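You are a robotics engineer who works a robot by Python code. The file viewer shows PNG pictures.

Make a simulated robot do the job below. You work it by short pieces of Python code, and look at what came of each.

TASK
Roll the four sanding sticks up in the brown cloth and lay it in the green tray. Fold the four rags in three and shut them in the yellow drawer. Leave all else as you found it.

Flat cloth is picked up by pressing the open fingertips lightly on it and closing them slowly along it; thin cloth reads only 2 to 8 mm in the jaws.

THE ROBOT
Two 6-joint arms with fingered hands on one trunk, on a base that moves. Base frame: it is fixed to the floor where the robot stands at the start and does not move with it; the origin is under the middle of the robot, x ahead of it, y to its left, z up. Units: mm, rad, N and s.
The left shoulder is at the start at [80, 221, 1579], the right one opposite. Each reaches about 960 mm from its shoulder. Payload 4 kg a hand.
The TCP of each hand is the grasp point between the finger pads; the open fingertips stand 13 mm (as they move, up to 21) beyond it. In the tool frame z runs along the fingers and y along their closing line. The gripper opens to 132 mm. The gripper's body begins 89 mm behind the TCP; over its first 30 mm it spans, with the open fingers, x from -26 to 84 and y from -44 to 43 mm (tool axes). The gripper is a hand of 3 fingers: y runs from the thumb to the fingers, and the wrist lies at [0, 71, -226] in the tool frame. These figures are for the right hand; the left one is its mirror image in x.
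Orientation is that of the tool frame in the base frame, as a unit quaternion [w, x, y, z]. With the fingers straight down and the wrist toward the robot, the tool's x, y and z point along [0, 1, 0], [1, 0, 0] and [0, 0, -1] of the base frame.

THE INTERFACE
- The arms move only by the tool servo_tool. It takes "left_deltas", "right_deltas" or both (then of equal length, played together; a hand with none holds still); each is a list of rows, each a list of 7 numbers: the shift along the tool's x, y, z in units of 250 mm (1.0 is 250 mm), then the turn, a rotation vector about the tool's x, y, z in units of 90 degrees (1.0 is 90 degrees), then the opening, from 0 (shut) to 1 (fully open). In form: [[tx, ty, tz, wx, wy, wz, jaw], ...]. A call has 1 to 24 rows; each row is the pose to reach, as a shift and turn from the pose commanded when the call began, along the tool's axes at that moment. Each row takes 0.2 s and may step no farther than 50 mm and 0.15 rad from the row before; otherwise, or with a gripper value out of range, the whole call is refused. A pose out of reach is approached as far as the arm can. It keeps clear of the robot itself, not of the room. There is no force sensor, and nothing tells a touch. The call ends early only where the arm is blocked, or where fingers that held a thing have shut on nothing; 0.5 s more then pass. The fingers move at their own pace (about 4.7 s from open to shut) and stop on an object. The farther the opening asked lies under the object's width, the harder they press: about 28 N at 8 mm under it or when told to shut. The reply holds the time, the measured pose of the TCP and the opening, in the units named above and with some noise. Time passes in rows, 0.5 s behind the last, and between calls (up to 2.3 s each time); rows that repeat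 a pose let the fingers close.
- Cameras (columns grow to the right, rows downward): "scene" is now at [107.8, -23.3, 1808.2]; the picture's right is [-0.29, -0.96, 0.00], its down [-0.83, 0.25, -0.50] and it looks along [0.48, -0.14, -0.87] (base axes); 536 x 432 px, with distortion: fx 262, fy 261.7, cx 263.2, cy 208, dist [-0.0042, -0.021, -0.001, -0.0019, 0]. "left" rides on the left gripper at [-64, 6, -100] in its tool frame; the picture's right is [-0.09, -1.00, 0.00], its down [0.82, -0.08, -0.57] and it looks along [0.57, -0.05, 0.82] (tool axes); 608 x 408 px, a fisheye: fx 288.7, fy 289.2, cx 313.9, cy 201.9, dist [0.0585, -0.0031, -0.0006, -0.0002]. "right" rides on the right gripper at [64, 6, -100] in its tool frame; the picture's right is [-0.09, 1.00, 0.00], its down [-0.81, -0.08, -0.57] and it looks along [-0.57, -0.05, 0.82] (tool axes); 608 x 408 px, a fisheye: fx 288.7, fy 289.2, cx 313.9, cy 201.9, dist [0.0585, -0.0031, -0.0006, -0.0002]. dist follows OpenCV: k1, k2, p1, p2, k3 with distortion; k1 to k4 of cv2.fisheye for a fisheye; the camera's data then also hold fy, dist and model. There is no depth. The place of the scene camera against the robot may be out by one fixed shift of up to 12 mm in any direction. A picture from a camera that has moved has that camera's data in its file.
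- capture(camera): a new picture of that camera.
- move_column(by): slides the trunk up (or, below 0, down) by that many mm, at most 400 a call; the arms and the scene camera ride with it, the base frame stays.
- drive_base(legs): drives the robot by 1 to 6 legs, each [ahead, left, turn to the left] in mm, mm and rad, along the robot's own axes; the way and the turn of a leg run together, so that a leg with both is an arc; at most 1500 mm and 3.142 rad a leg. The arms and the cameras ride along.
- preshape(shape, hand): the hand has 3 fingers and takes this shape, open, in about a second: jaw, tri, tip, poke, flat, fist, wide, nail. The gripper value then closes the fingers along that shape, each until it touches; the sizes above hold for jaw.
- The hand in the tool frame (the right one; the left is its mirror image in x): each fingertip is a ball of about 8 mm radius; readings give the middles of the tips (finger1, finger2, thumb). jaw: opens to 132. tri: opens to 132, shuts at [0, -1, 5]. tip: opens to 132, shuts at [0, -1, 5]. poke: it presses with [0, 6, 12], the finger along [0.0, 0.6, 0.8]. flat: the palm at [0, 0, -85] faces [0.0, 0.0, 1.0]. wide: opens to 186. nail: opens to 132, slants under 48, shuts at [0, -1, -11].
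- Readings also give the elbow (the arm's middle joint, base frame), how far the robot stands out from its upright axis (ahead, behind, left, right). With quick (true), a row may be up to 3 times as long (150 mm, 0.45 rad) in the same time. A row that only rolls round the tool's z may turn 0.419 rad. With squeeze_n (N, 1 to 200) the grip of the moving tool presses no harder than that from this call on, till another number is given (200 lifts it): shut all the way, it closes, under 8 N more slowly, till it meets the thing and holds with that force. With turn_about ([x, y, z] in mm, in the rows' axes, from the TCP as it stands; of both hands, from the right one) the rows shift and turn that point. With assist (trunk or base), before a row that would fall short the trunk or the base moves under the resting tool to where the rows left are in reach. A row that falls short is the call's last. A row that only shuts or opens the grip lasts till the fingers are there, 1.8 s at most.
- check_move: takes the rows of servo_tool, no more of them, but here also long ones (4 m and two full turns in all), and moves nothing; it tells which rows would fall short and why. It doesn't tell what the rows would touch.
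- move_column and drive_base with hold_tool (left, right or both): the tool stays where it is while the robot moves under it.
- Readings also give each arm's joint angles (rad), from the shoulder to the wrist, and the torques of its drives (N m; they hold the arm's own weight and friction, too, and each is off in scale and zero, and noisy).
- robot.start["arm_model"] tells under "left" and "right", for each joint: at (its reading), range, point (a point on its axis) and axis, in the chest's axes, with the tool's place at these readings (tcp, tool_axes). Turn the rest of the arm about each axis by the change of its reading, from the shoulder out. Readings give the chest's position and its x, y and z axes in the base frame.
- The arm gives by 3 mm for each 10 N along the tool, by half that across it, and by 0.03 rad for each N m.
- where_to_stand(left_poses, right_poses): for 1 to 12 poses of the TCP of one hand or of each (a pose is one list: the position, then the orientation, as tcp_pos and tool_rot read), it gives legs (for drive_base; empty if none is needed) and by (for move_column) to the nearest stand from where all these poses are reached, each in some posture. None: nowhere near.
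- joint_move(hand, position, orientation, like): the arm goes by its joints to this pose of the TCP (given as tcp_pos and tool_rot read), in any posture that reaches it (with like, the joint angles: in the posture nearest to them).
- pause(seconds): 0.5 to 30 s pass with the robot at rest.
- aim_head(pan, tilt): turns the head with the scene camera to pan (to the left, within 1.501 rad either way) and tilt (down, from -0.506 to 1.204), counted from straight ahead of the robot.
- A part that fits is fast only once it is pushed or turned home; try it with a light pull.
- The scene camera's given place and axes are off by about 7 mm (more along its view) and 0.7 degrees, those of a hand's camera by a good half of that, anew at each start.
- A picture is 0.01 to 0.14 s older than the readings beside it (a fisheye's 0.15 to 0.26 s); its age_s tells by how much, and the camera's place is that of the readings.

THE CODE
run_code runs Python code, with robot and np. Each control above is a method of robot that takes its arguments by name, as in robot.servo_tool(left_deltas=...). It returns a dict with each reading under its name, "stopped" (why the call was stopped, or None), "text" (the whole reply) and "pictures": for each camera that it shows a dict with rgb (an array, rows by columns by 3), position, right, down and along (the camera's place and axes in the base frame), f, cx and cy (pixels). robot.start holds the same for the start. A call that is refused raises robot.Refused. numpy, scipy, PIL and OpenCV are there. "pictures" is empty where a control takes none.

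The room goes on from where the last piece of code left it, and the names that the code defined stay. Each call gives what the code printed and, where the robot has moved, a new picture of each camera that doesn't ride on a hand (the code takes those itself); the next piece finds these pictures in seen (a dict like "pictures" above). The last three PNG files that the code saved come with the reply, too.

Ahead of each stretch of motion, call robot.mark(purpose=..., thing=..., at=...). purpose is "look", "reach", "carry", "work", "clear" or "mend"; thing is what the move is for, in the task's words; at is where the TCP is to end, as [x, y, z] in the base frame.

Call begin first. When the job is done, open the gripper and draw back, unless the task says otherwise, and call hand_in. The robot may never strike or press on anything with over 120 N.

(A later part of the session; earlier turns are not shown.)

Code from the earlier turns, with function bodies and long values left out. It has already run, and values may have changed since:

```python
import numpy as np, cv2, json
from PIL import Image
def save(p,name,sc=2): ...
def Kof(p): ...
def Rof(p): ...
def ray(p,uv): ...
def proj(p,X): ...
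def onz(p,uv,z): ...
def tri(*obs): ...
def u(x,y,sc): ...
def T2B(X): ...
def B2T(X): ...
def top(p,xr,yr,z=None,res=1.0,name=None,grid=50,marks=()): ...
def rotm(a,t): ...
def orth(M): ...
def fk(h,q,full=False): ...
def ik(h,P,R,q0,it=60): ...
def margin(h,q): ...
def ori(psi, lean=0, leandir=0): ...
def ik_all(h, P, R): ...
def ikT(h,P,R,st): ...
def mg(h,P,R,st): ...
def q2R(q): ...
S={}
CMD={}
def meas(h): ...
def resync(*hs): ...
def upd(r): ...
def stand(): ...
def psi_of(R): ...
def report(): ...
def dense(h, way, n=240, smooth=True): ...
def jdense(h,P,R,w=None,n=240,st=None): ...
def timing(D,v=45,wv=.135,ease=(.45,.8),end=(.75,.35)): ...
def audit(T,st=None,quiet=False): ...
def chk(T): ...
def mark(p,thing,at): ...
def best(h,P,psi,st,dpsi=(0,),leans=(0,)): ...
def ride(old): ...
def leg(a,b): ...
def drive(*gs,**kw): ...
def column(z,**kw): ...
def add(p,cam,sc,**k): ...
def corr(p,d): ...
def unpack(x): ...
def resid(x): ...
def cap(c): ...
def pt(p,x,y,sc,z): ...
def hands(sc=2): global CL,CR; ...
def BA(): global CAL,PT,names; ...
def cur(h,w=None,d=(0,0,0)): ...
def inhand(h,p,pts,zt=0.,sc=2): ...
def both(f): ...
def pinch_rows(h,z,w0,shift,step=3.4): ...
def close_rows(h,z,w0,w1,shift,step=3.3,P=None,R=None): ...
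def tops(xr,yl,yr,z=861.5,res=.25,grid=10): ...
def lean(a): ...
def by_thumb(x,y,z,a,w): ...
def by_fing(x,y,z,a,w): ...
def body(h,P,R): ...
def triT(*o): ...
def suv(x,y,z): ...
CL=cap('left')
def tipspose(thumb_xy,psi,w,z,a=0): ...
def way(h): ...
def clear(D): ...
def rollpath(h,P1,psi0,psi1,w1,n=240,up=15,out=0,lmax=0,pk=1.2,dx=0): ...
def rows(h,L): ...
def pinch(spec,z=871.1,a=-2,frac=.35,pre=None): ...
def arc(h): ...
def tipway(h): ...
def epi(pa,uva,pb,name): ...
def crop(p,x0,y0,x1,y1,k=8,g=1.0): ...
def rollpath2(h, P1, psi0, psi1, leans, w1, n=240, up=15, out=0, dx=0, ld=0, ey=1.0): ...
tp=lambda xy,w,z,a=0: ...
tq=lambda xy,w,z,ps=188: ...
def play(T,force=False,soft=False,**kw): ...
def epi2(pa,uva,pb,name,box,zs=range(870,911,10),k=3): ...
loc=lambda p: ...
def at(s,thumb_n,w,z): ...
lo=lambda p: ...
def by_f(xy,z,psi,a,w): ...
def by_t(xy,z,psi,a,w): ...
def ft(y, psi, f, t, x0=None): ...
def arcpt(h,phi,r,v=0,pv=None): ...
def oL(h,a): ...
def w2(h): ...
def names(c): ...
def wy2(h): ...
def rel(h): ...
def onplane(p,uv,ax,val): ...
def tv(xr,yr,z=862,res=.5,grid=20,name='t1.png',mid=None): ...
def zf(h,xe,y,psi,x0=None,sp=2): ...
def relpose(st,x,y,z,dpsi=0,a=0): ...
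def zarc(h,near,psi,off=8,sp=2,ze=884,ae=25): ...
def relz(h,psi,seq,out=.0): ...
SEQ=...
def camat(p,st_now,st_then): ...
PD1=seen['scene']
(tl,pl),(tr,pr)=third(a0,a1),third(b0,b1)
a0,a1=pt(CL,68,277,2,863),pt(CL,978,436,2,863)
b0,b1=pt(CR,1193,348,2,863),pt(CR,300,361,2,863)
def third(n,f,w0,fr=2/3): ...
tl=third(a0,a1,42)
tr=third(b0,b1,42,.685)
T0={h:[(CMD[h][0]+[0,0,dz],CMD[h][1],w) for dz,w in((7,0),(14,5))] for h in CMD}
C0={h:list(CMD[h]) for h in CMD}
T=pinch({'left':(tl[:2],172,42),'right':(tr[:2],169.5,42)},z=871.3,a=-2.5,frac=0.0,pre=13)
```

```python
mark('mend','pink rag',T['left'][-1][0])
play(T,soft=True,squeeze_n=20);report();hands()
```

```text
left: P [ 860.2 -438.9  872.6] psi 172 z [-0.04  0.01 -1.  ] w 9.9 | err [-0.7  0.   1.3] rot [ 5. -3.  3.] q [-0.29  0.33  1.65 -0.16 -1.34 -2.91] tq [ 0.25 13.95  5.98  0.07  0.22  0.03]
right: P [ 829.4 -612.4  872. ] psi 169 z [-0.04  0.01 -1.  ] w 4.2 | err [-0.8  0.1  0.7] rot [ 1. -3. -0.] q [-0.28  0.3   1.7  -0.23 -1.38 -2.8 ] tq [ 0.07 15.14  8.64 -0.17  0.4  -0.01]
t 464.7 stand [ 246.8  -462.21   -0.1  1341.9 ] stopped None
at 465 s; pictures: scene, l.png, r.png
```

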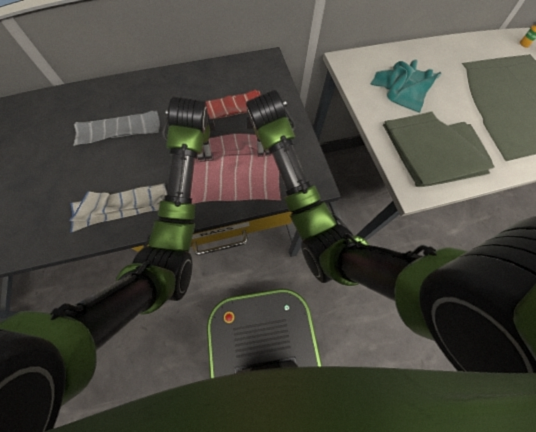

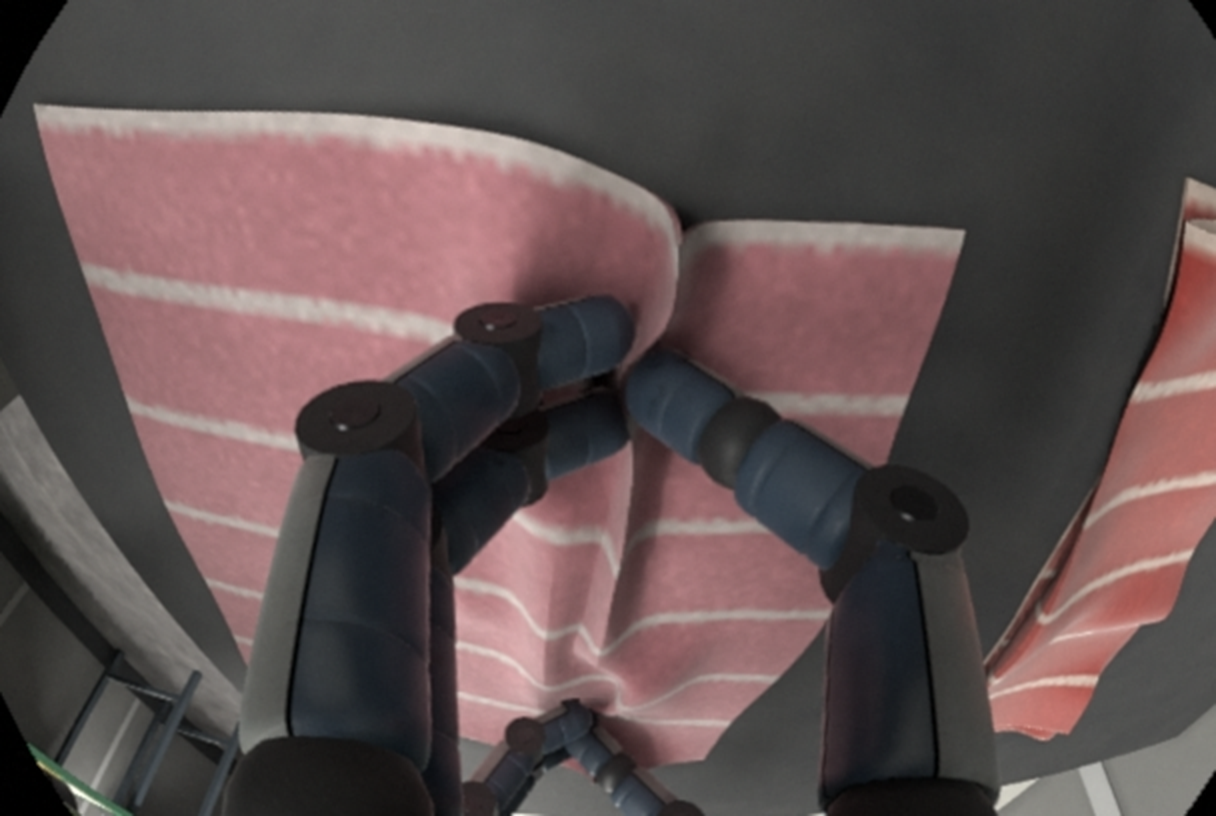

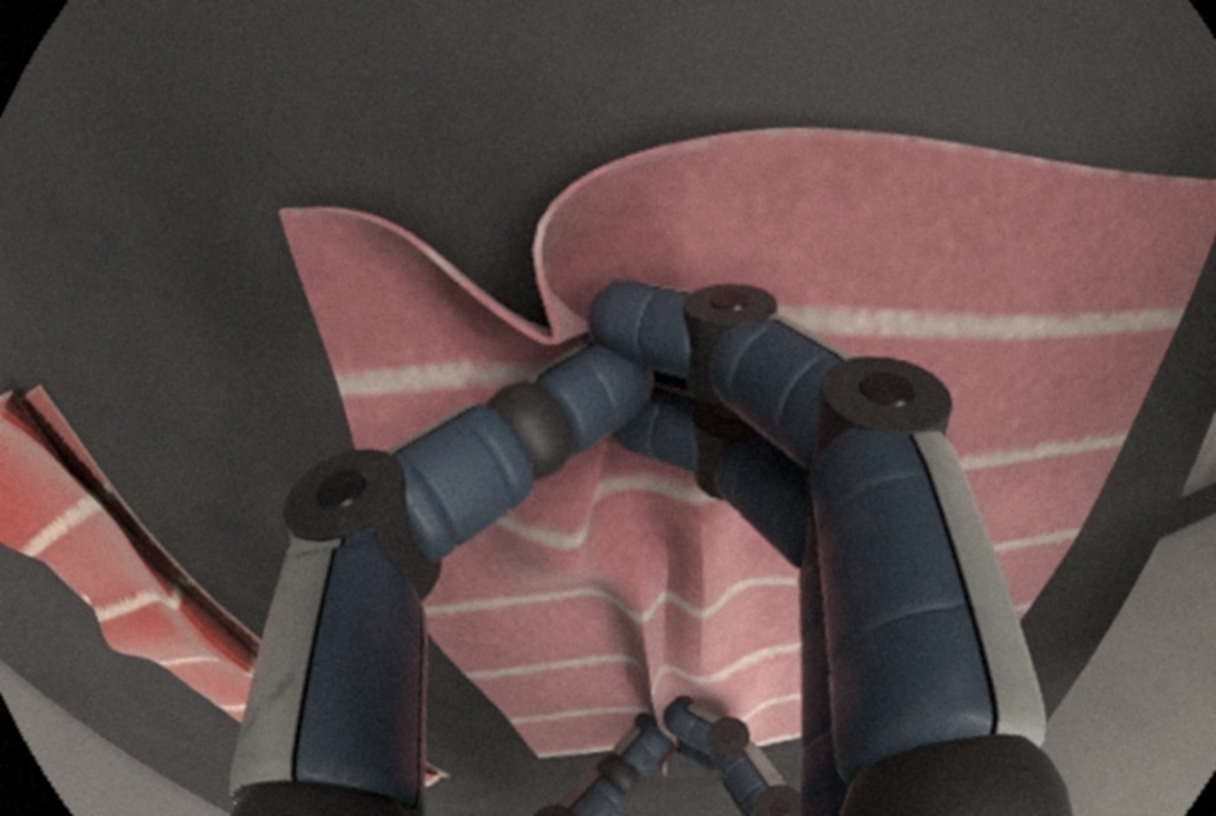

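```python
a=crop(CL,480,560,760,800,k=5,g=.7);b=crop(CR,440,220,760,660,k=4,g=.7)
Image.fromarray(a).save('t1.png');Image.fromarray(b).save('t2.png')
print(S['right_fingertips'])
print('L',pt(CL,84,274,2,863),pt(CL,905,404,2,863),'R',pt(CR,1183,319,2,863),pt(CR,338,385,2,863))
print('stripe crest',triT((CL,u(620,712,2)),(CR,u(578,545,2))))
```

```text
[[11.6, 2.3, 0.9], [-11.6, 4.3, 2.1], [-0.2, -1.7, -0.4]]
L [ 706.04 -402.27  863.  ] [ 925.84 -451.87  863.  ] R [ 667.43 -578.34  863.  ] [ 895.01 -624.32  863.  ]
stripe crest (array([ 850.01, -574.86,  880.36]), array([1.3, 1.3]))
at 465 s; pictures: t1.png, t2.png
```

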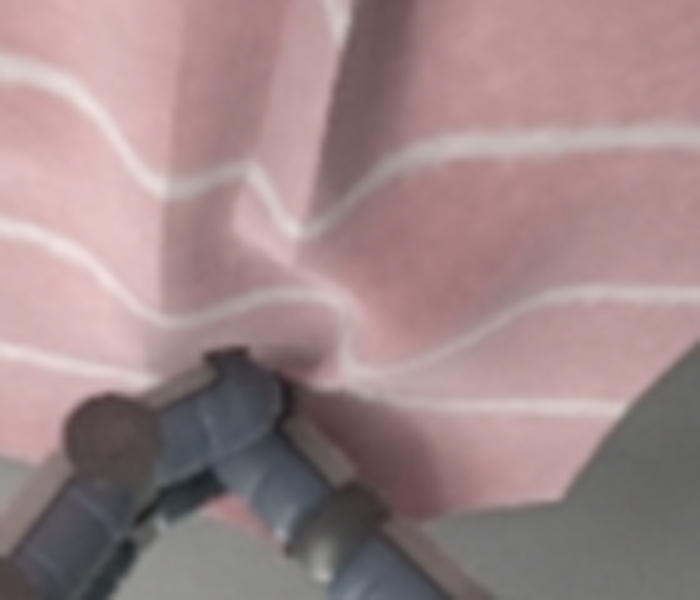

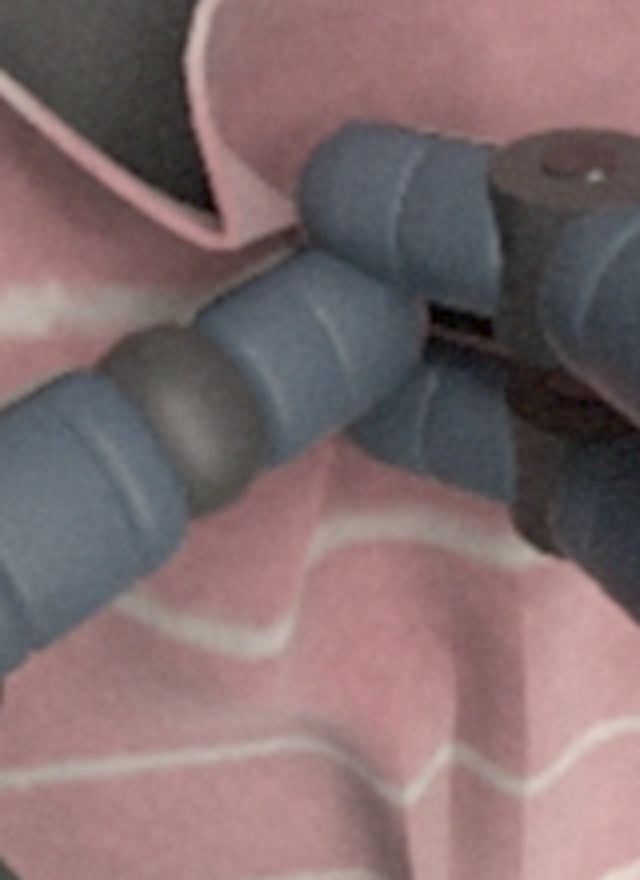

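```python
P0,R0,_=CMD['right']
T={'right':[(P0+[dx,0,dz],R0,w) for dx,dz,w in((0,6,5),(0,14,11),(1,22,17),(2,28,23),(3,30,29),(3,30,34))]}
mark('mend','pink rag',P0+[3,0,30])
play(T,soft=True,squeeze_n=20);report();hands();tv((760,940),(-680,-380),z=865)
```

```text
left: P [ 860.3 -438.9  872.6] psi 172 z [-0.04  0.01 -1.  ] w 9.9 | err [-0.6  0.   1.3] rot [ 5. -3.  3.] q [-0.29  0.33  1.65 -0.16 -1.34 -2.91] tq [ 0.28 13.54  6.3   0.06  0.34  0.04]
right: P [ 831.8 -612.7  901.4] psi 170 z [-0.04  0.01 -1.  ] w 33.5 | err [-1.3 -0.2  0.1] rot [ 5. -1. -0.] q [-0.28  0.33  1.75 -0.22 -1.45 -2.82] tq [-0.29 17.25  8.91 -0.16  0.42 -0.02]
t 466.4 stand [ 247.19 -462.29   -0.1  1341.9 ] stopped None
at 466 s; pictures: scene, l.png, r.png, t1.png
```

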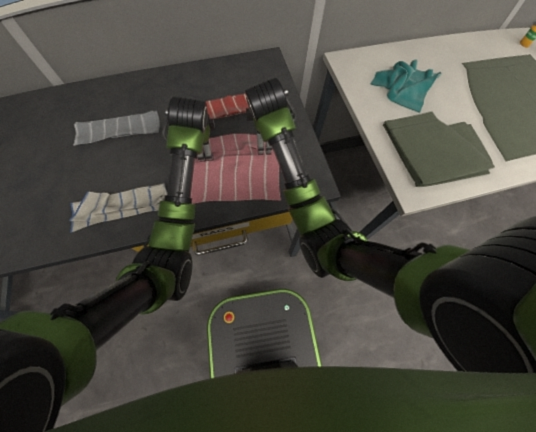

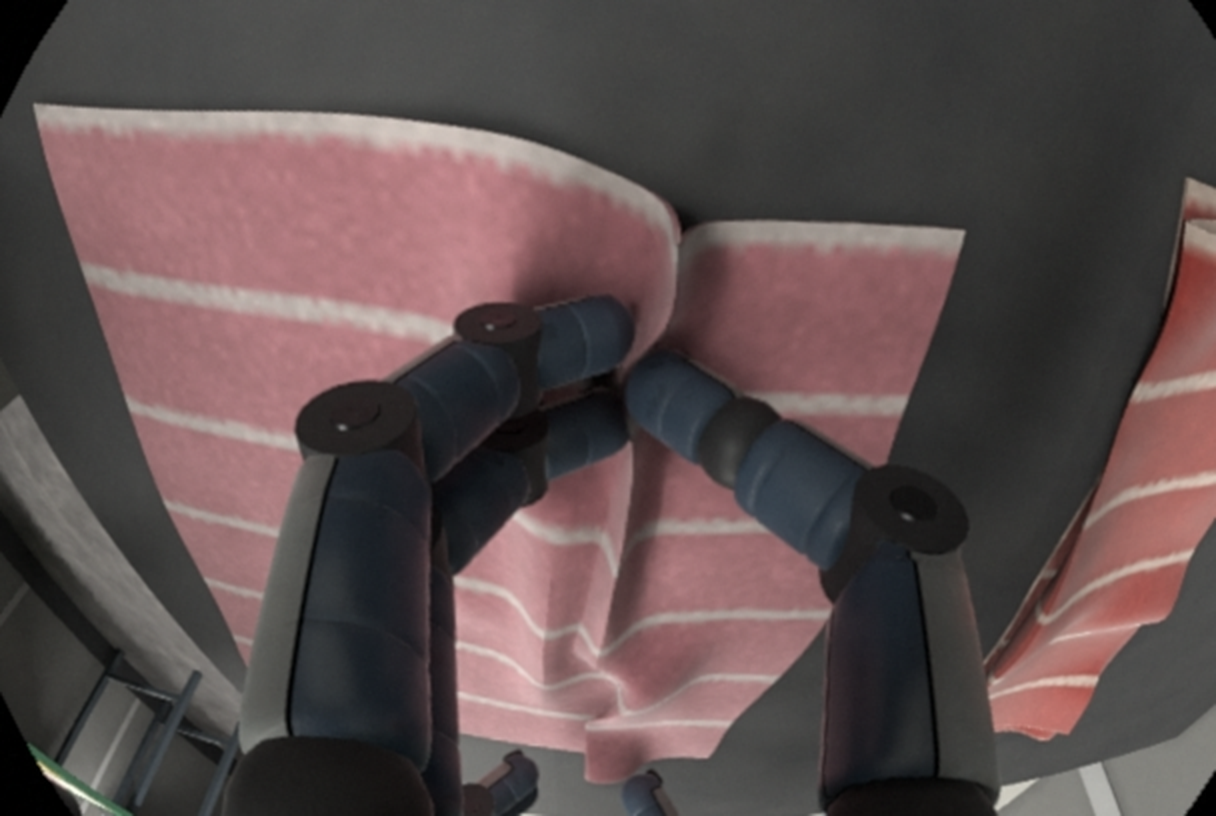

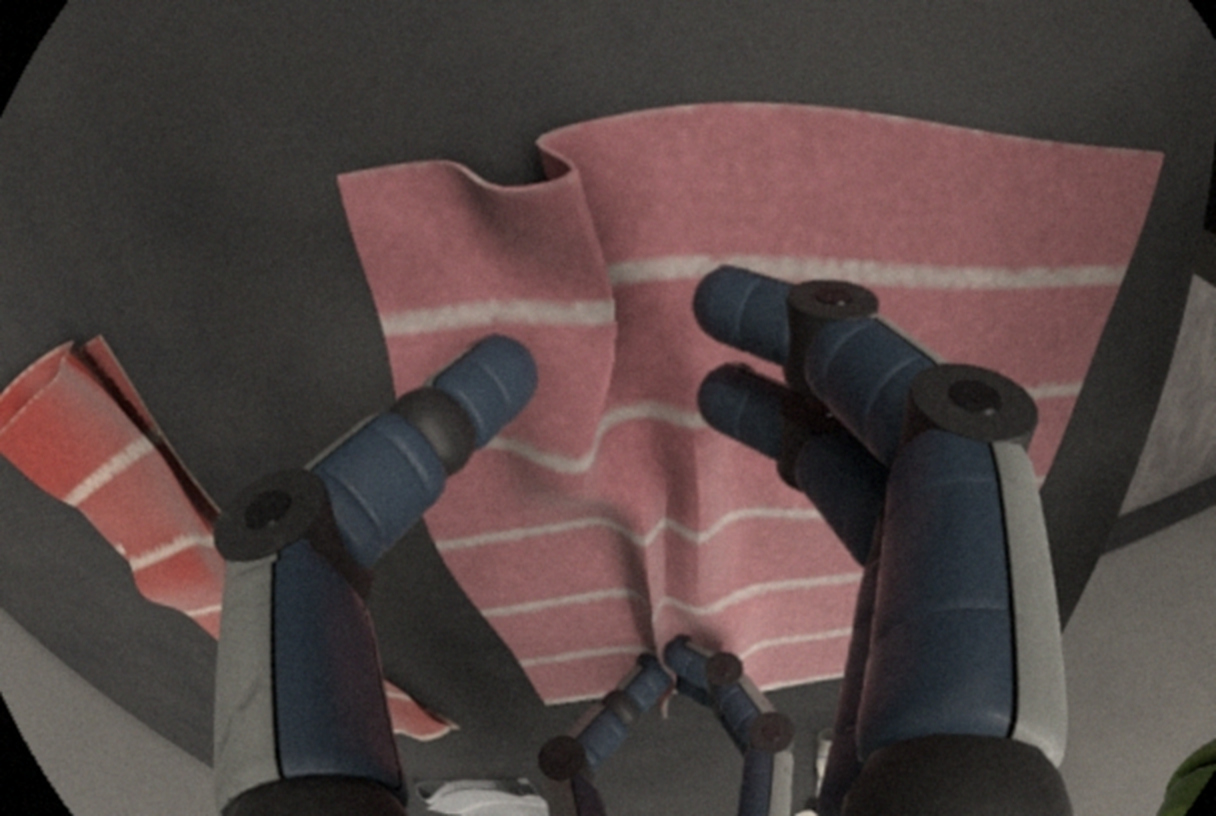

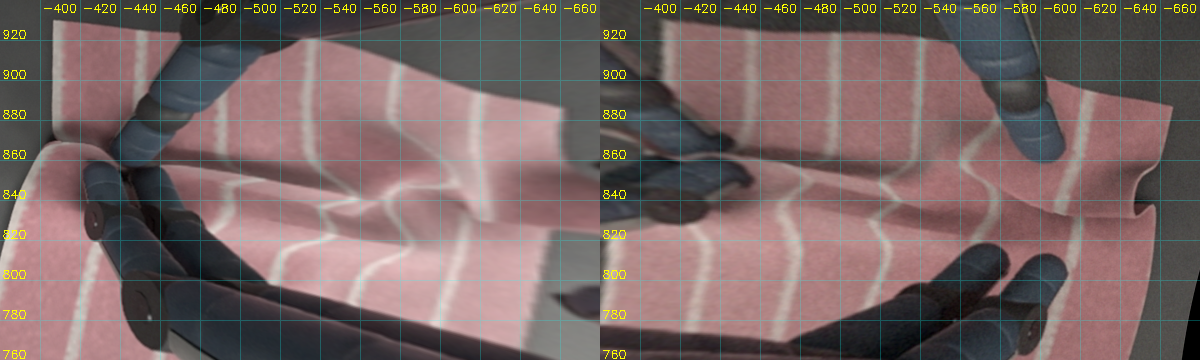

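```python
psi=169.5;d=np.array([np.cos(np.radians(psi)),np.sin(np.radians(psi)),0])
Pg,Rg,_=tipspose((867,-617),psi,34,871.4,-2.5)
L=[(Pg+[-4,0,20],Rg,34),(Pg+[0,0,9],Rg,34),(Pg+[0,0,2.5],Rg,34),(Pg,Rg,34)]+[(Pg,Rg,w) for w in (38,42,46,50,54,58,62,66,70,70)]
Pn,_,_=tipspose((852,-614),psi,42,871.4,-2.5)
L+=[(Pg+[0,0,7],Rg,70),(Pg+[0,0,15],Rg,66),((Pg+Pn)/2+[0,0,20],Rg,60),(Pn+[0,0,22],Rg,54),(Pn+[0,0,22],Rg,48),(Pn+[0,0,22],Rg,42)]
T={'right':L};mark('mend','pink rag',Pg)
play(T,soft=True,squeeze_n=20);report();hands();tv((760,940),(-680,-380),z=865)
```

```text
left: P [ 860.1 -438.9  872.6] psi 172 z [-0.04  0.01 -1.  ] w 9.9 | err [-0.8  0.1  1.3] rot [ 5. -3.  3.] q [-0.29  0.33  1.65 -0.16 -1.34 -2.91] tq [ 0.23 13.72  6.25  0.04  0.39  0.01]
right: P [ 822.2 -608.7  893.9] psi 170 z [-0.04  0.01 -1.  ] w 42.1 | err [-0.9 -0.   0.5] rot [ 3. -2.  1.] q [-0.29  0.3   1.76 -0.23 -1.45 -2.81] tq [ 0.08 16.21  9.36 -0.22  0.41 -0.04]
t 472.1 stand [ 247.   -462.25   -0.1  1341.9 ] stopped None
at 472 s; pictures: scene, l.png, r.png, t1.png
```

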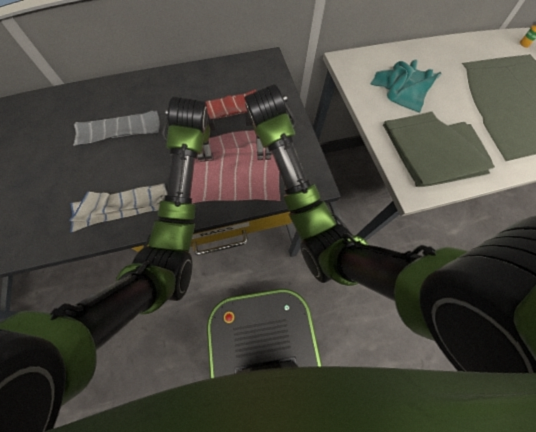

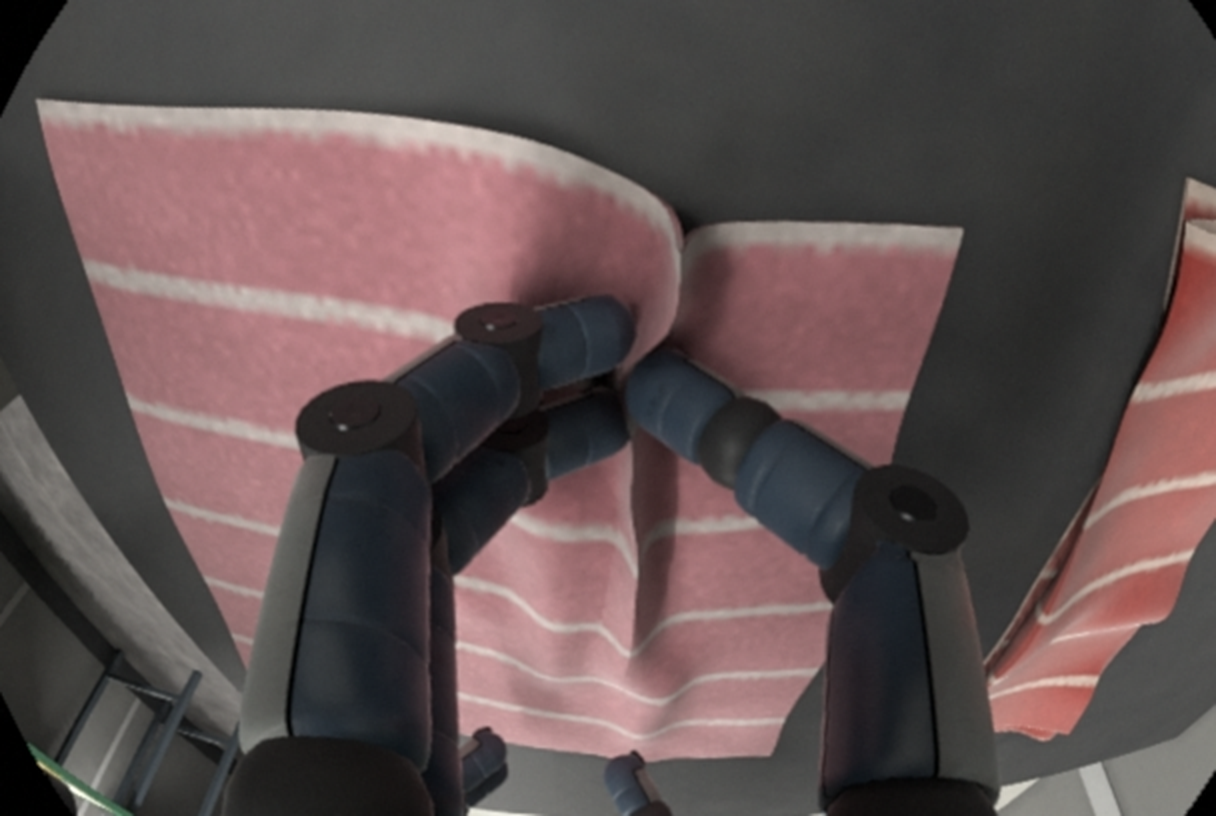

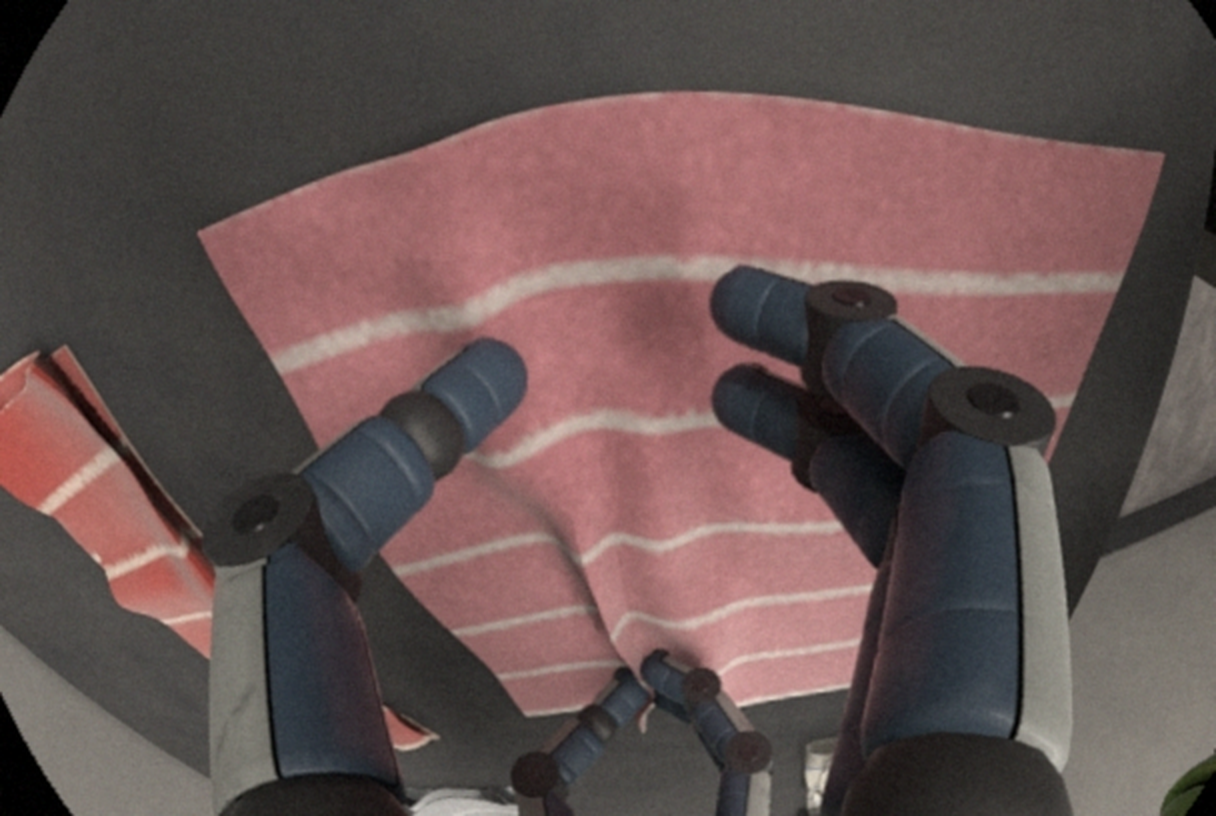

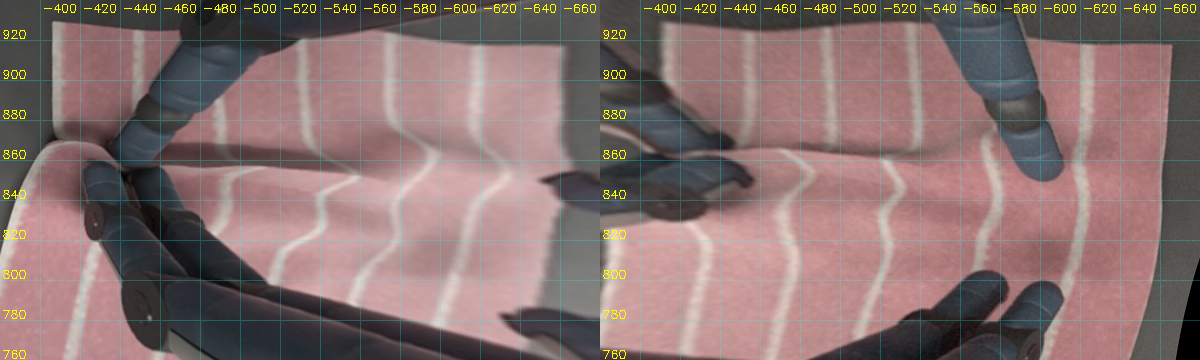

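```python
T=pinch({'right':((852,-619),170.5,42)},z=871.3,a=-2.5,frac=0.0);audit(T)
mark('mend','pink rag',T['right'][-1][0])
play(T,soft=True,squeeze_n=20);report();hands()
```

```text
right 17 rows; margin 0.18 at 1 [-0.28  0.29  1.73 -0.21 -1.39 -2.82] max joint step 0.02 elbow min 1.71
left: P [ 860.  -438.9  872.6] psi 172 z [-0.04  0.01 -1.  ] w 9.9 | err [-0.9  0.1  1.3] rot [ 5. -3.  3.] q [-0.29  0.33  1.65 -0.16 -1.34 -2.91] tq [ 0.41 13.9   5.98 -0.04  0.4   0.01]
right: P [ 822.  -613.9  872.7] psi 171 z [-0.04  0.01 -1.  ] w 7.8 | err [-0.9  0.2  1.4] rot [ 2. -0.  2.] q [-0.28  0.28  1.73 -0.21 -1.38 -2.82] tq [ 0.25 13.9   7.7  -0.25  0.26 -0.1 ]
t 477.4 stand [ 246.61 -462.17   -0.1  1341.9 ] stopped None
at 477 s; pictures: scene, l.png, r.png
```

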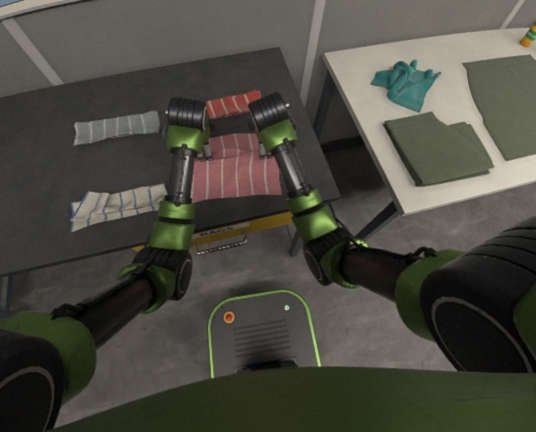

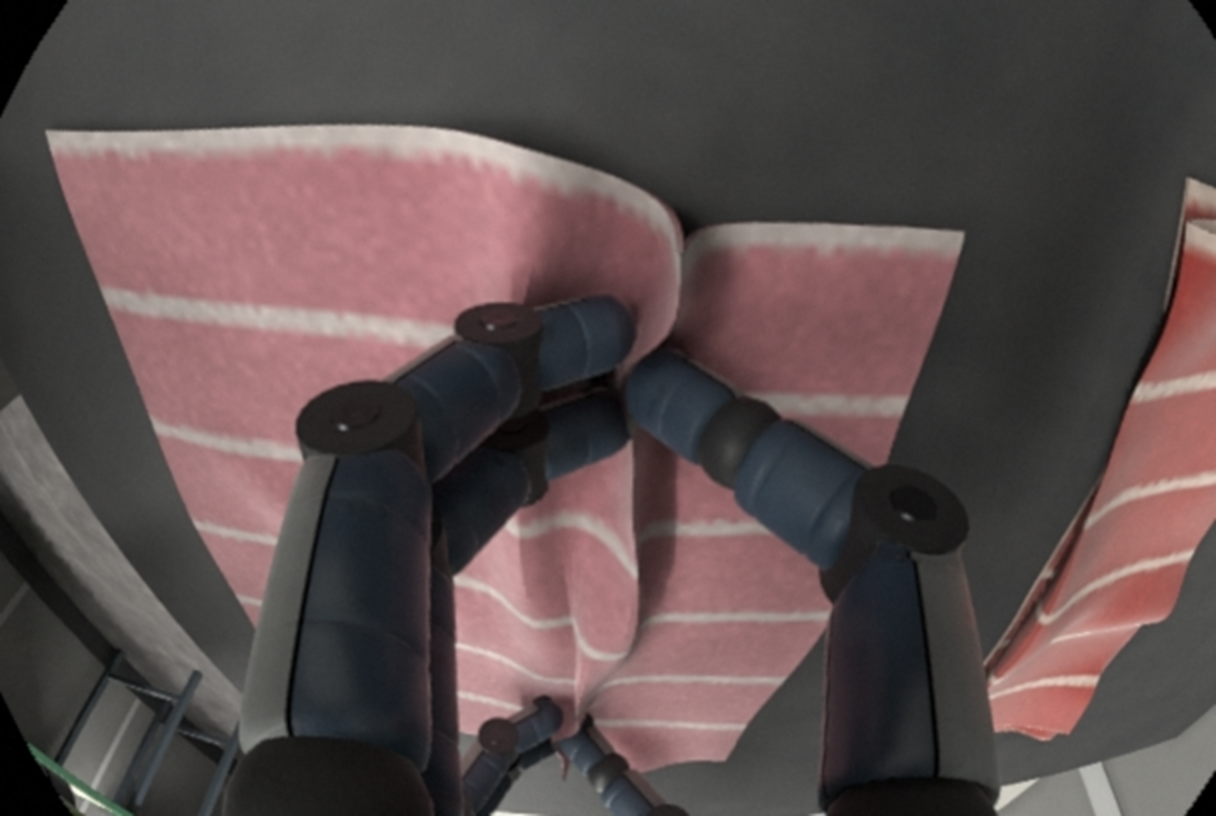

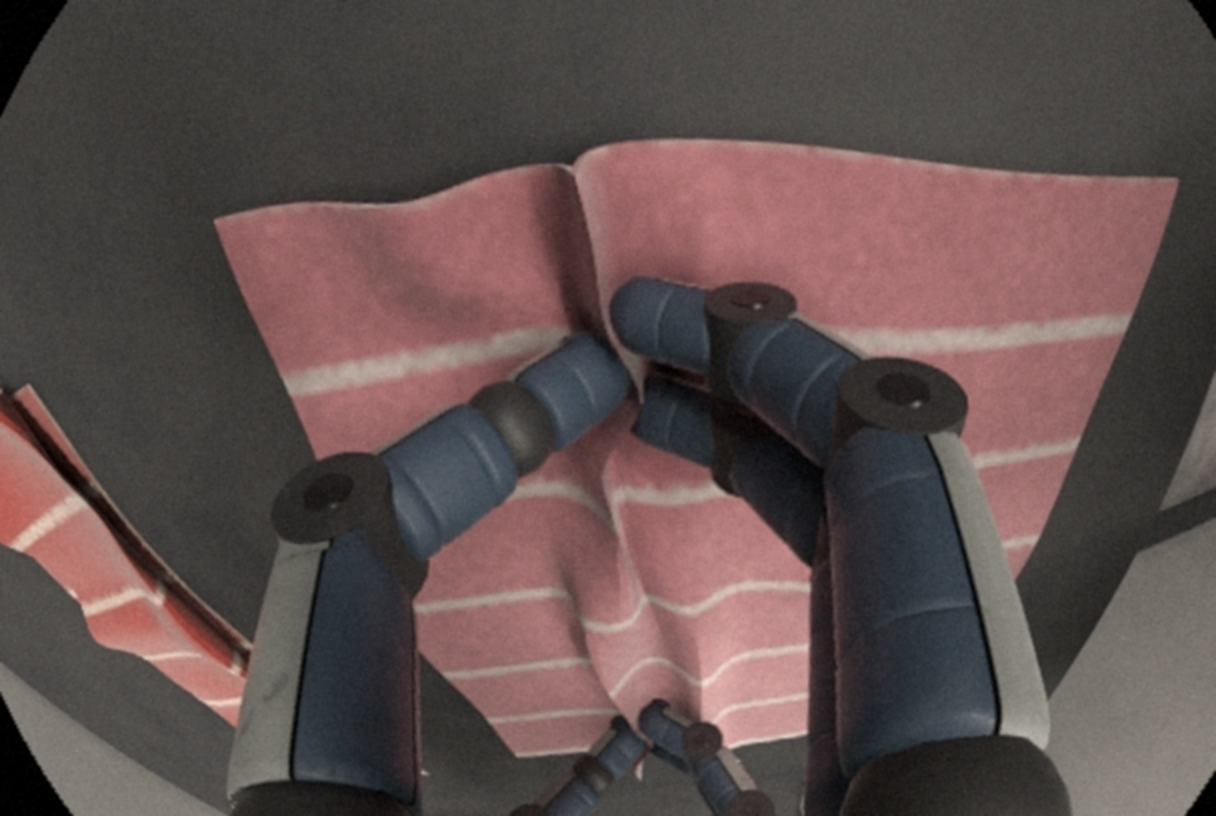

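```python
nL,fL,nR,fR=pt(CL,105,298,2,863),pt(CL,905,405,2,863),pt(CR,1127,324,2,863),pt(CR,287,385,2,863);print(nL,fL,nR,fR)
for h,n_,f_ in(('left',nL,fL),('right',nR,fR)):
    P=CMD[h][0];a,b=np.linalg.norm((P-n_)[:2]),np.linalg.norm((P-f_)[:2]);print(h,a,b,266-a-b,np.degrees(np.arctan2(*(P-n_)[1::-1])))
```

```text
[ 710.96 -410.53  863.  ] [ 925.72 -452.13  863.  ] [ 683.99 -586.29  863.  ] [ 901.82 -628.24  863.  ]
left 152.62804518139927 66.13643551508002 47.235519303520704 -10.734842735166813
right 141.6995304148322 80.1380485694515 44.162421015716305 -11.331448098343628
at 477 s; pictures: none, as the robot has not moved
```

```python
def zarc2(h,near,dirpsi,psi,off,**kw):
    L=zarc(h,near,dirpsi,off=off,**kw);dR=rotm([0,0,1],np.radians(psi-dirpsi));return [(P,dR@R,w) for P,R,w in L]
W={'left':zarc2('left',nL[:2],169,171,12),'right':zarc2('right',nR[:2],169,169.5,9)}
T=timing({h:dense(h,W[h]) for h in W},v=lambda s:12+10*np.minimum(1,s*5),wv=.1,ease=(.5,.8));audit(T)
mark('work','pink rag',W['left'][-1][0])
play(T,soft=True,squeeze_n=20);report();hands()
```

```text
left 12 rows; margin 0.06 at 2 [-0.29  0.31  1.76 -0.15 -1.39 -2.94] max joint step 0.12 elbow min 1.65
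right 12 rows; margin 0.19 at 0 [-0.28  0.28  1.73 -0.22 -1.39 -2.81] max joint step 0.10 elbow min 1.73
left: P [ 722.  -411.   885.1] psi 171 z [ 0.42 -0.07 -0.91] w 8.6 | err [-1.3 -0.8  1.1] rot [-4. -2.  2.] q [-0.46 -0.3   2.24 -0.47 -0.89 -2.65] tq [ 1.67  2.36  7.37 -1.01  0.48 -0.27]
right: P [ 691.1 -589.9  885.1] psi 170 z [ 0.42 -0.07 -0.91] w 6.0 | err [-1.2  0.9  1.1] rot [ 5. -2.  7.] q [-0.6  -0.29  2.23 -0.72 -1.04 -2.39] tq [ 1.51  3.07  9.19 -1.67  0.23 -0.35]
t 480.4 stand [ 245.23 -461.9    -0.1  1341.9 ] stopped None
at 481 s; pictures: scene, l.png, r.png
```

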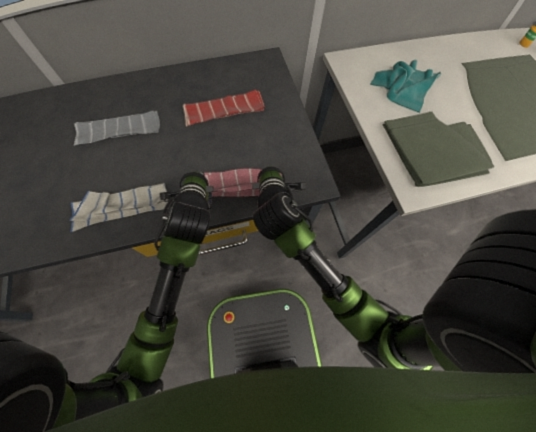

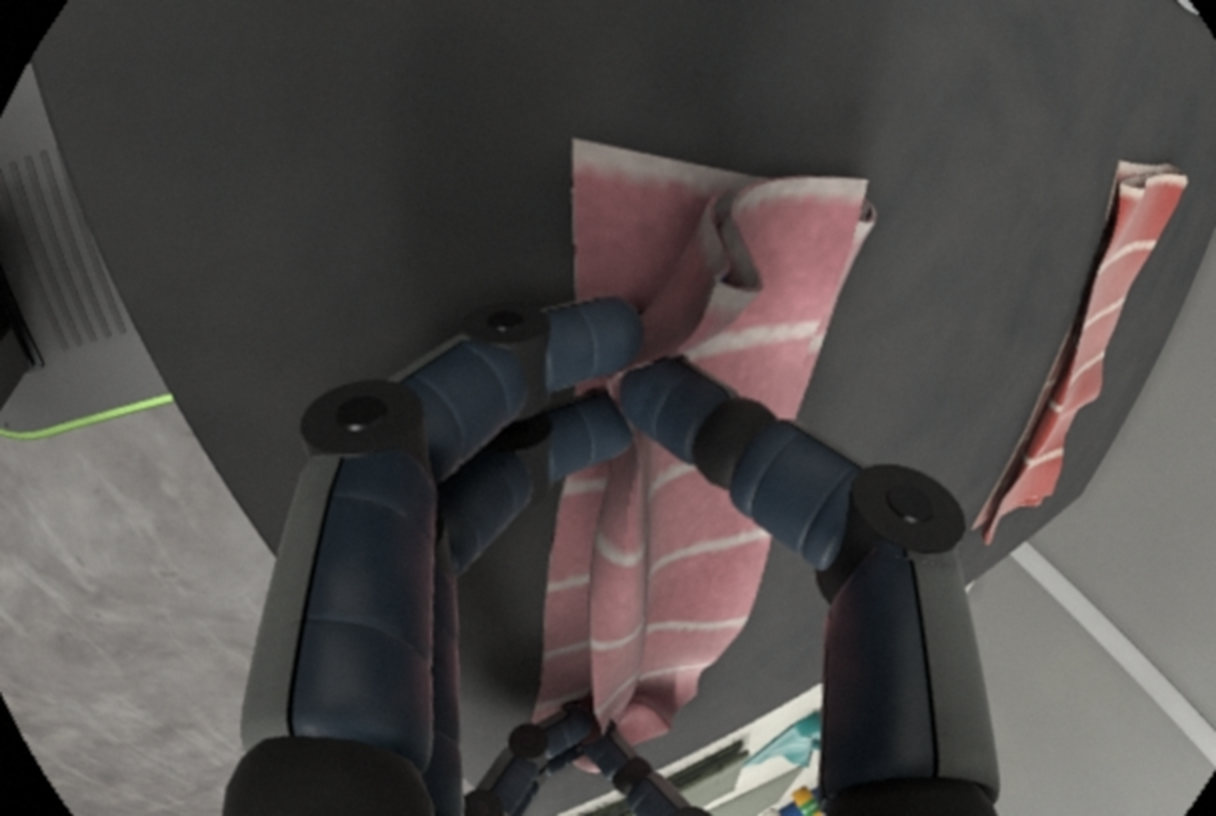

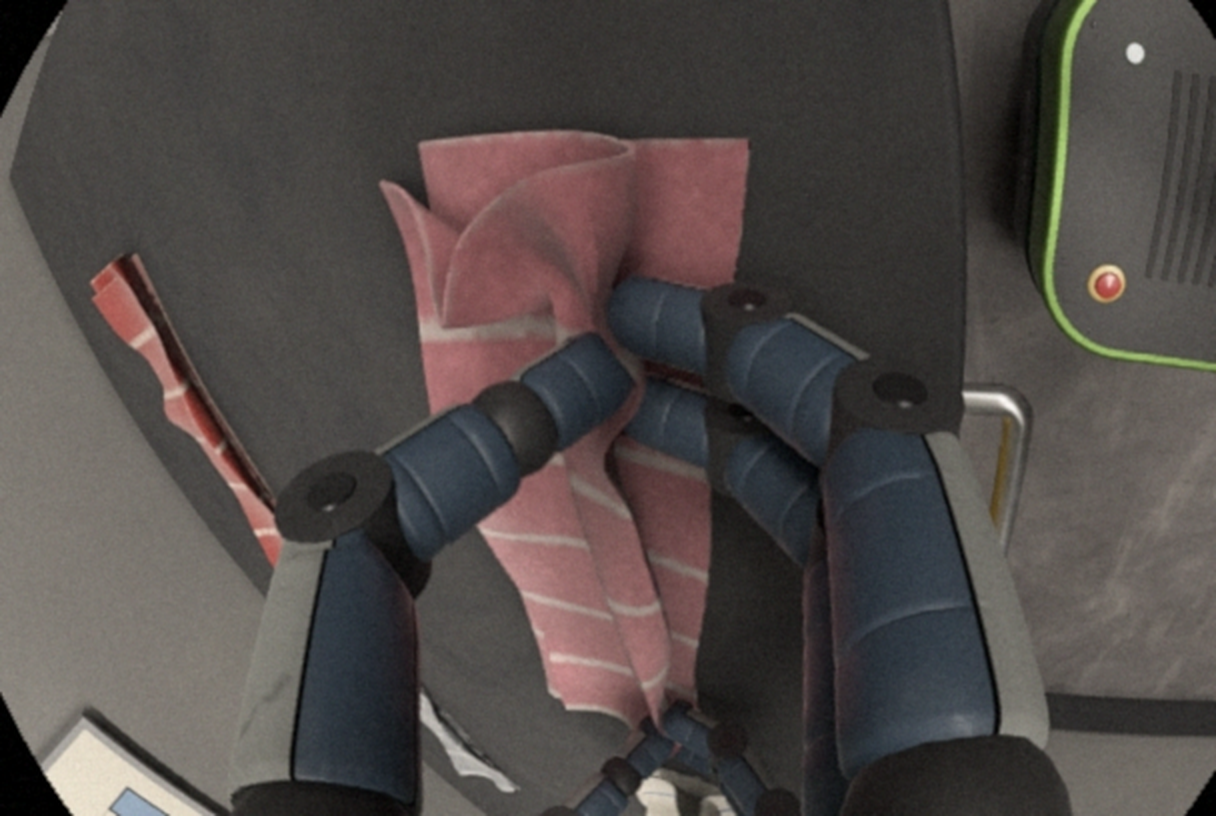

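```python
PD3=(CR,seen['scene'])
T={'left':relz('left',171,SEQ,.55),'right':relz('right',169.5,SEQ,.55)};audit(T)
mark('clear','pink rag',T['left'][-1][0])
play(T,soft=True,squeeze_n=25);report();hands();tv((640,840),(-680,-340),z=868)
```

```text
left 9 rows; margin 0.09 at 8 [-0.35 -0.06  2.31 -0.19 -1.58 -2.91] max joint step 0.10 elbow min 2.24
right 9 rows; margin 0.23 at 7 [-0.48 -0.15  2.33 -0.36 -1.54 -2.69] max joint step 0.09 elbow min 2.23
left: P [ 685.  -392.2  926.2] psi 171 z [ 0.  0. -1.] w 33.8 | err [-2.1 -0.1  0.2] rot [ 1. -4.  2.] q [-0.36 -0.07  2.33 -0.2  -1.58 -2.91] tq [ 0.56  7.21  6.48  0.06  0.53 -0.02]
right: P [ 650.5 -595.7  926.1] psi 169 z [ 0.01 -0.   -1.  ] w 34.3 | err [-1.7 -0.1  0.1] rot [-1. -6. -0.] q [-0.47 -0.08  2.34 -0.35 -1.62 -2.72] tq [ 0.81  8.16  8.26 -0.18  0.32 -0.04]
t 484.2 stand [ 245.72 -462.     -0.1  1341.9 ] stopped None
at 484 s; pictures: scene, l.png, r.png, t1.png
```

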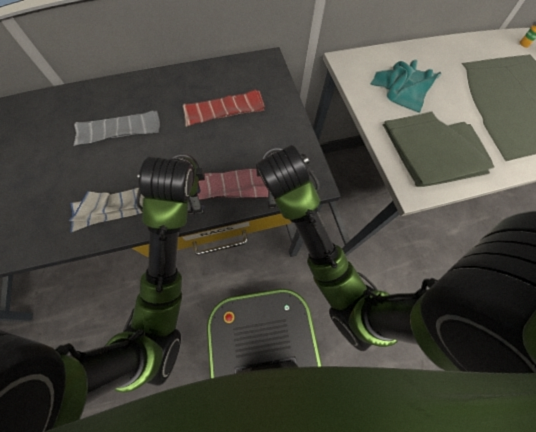

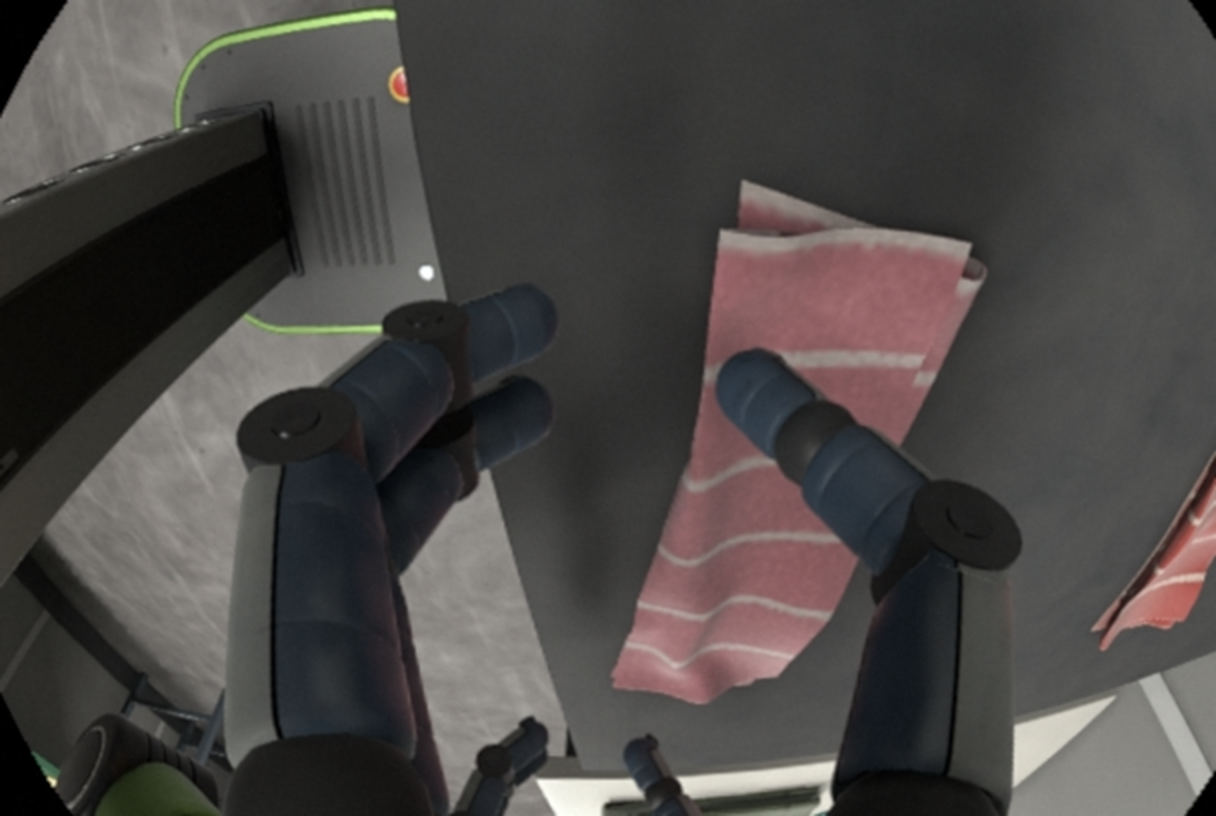

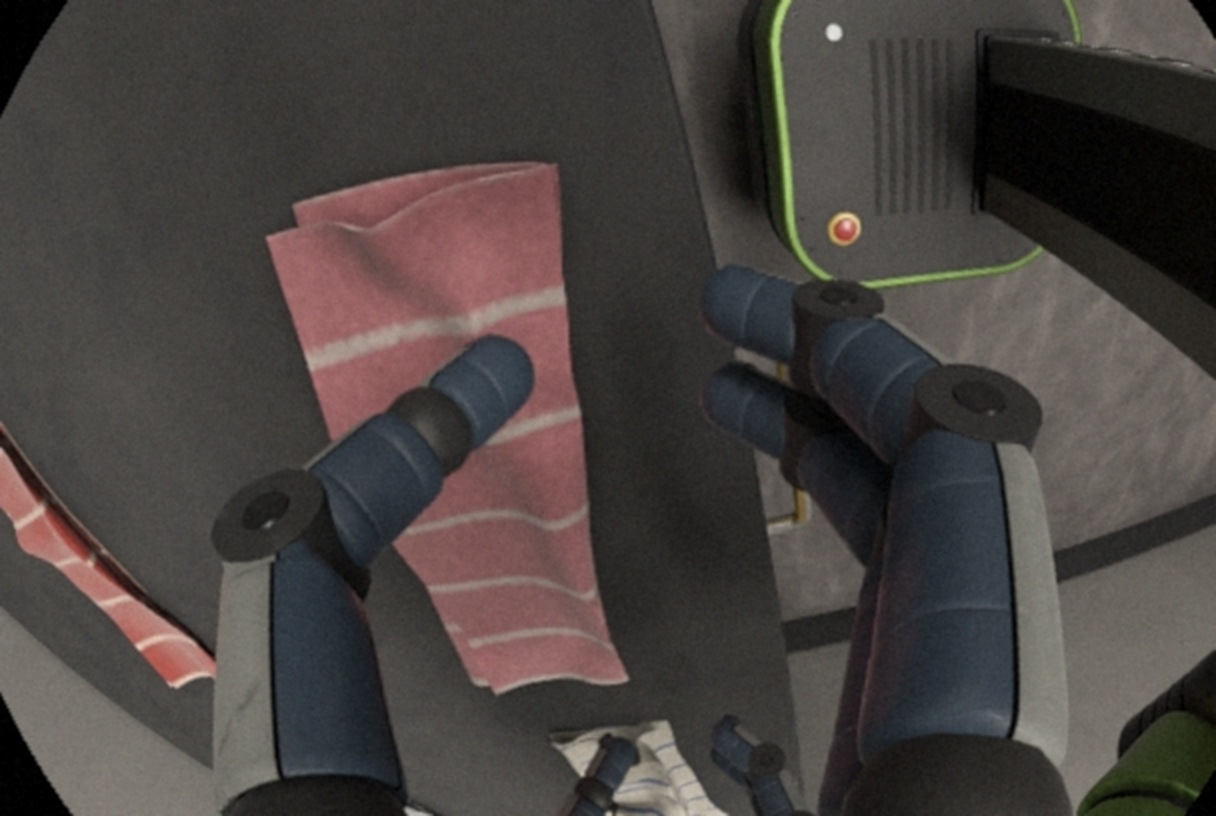

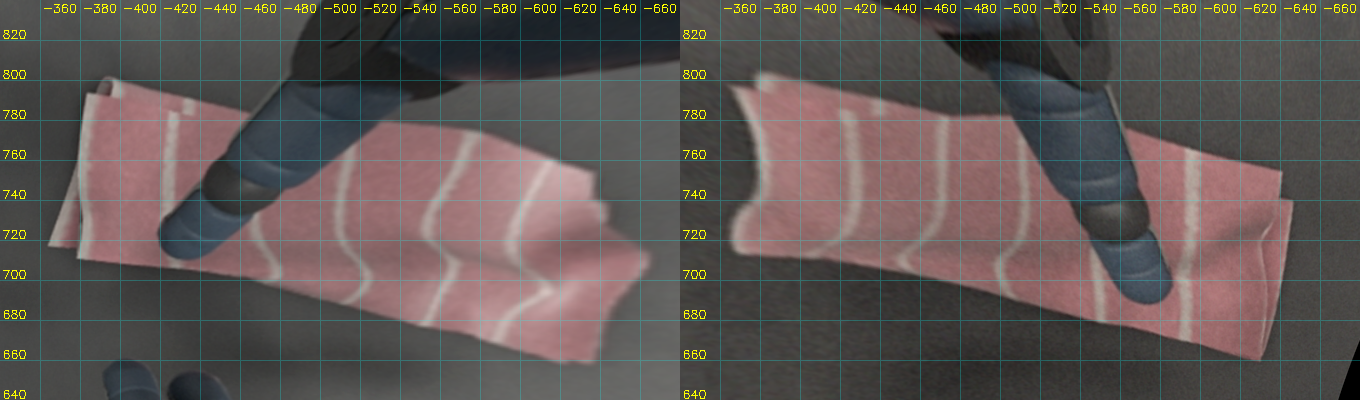

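```python
Image.fromarray(np.hstack([crop(CR,720,320,860,560,k=7,g=.7),crop(PD3[0],940,340,1080,580,k=7,g=.7)])).save('t1.png')
p=seen['scene']
Image.fromarray(np.vstack([crop(p,240,400,700,540,k=5,g=.7),crop(PD1,220,490,680,630,k=5,g=.7)])).save('t2.png')
```

```text
at 484 s; pictures: t1.png, t2.png
```

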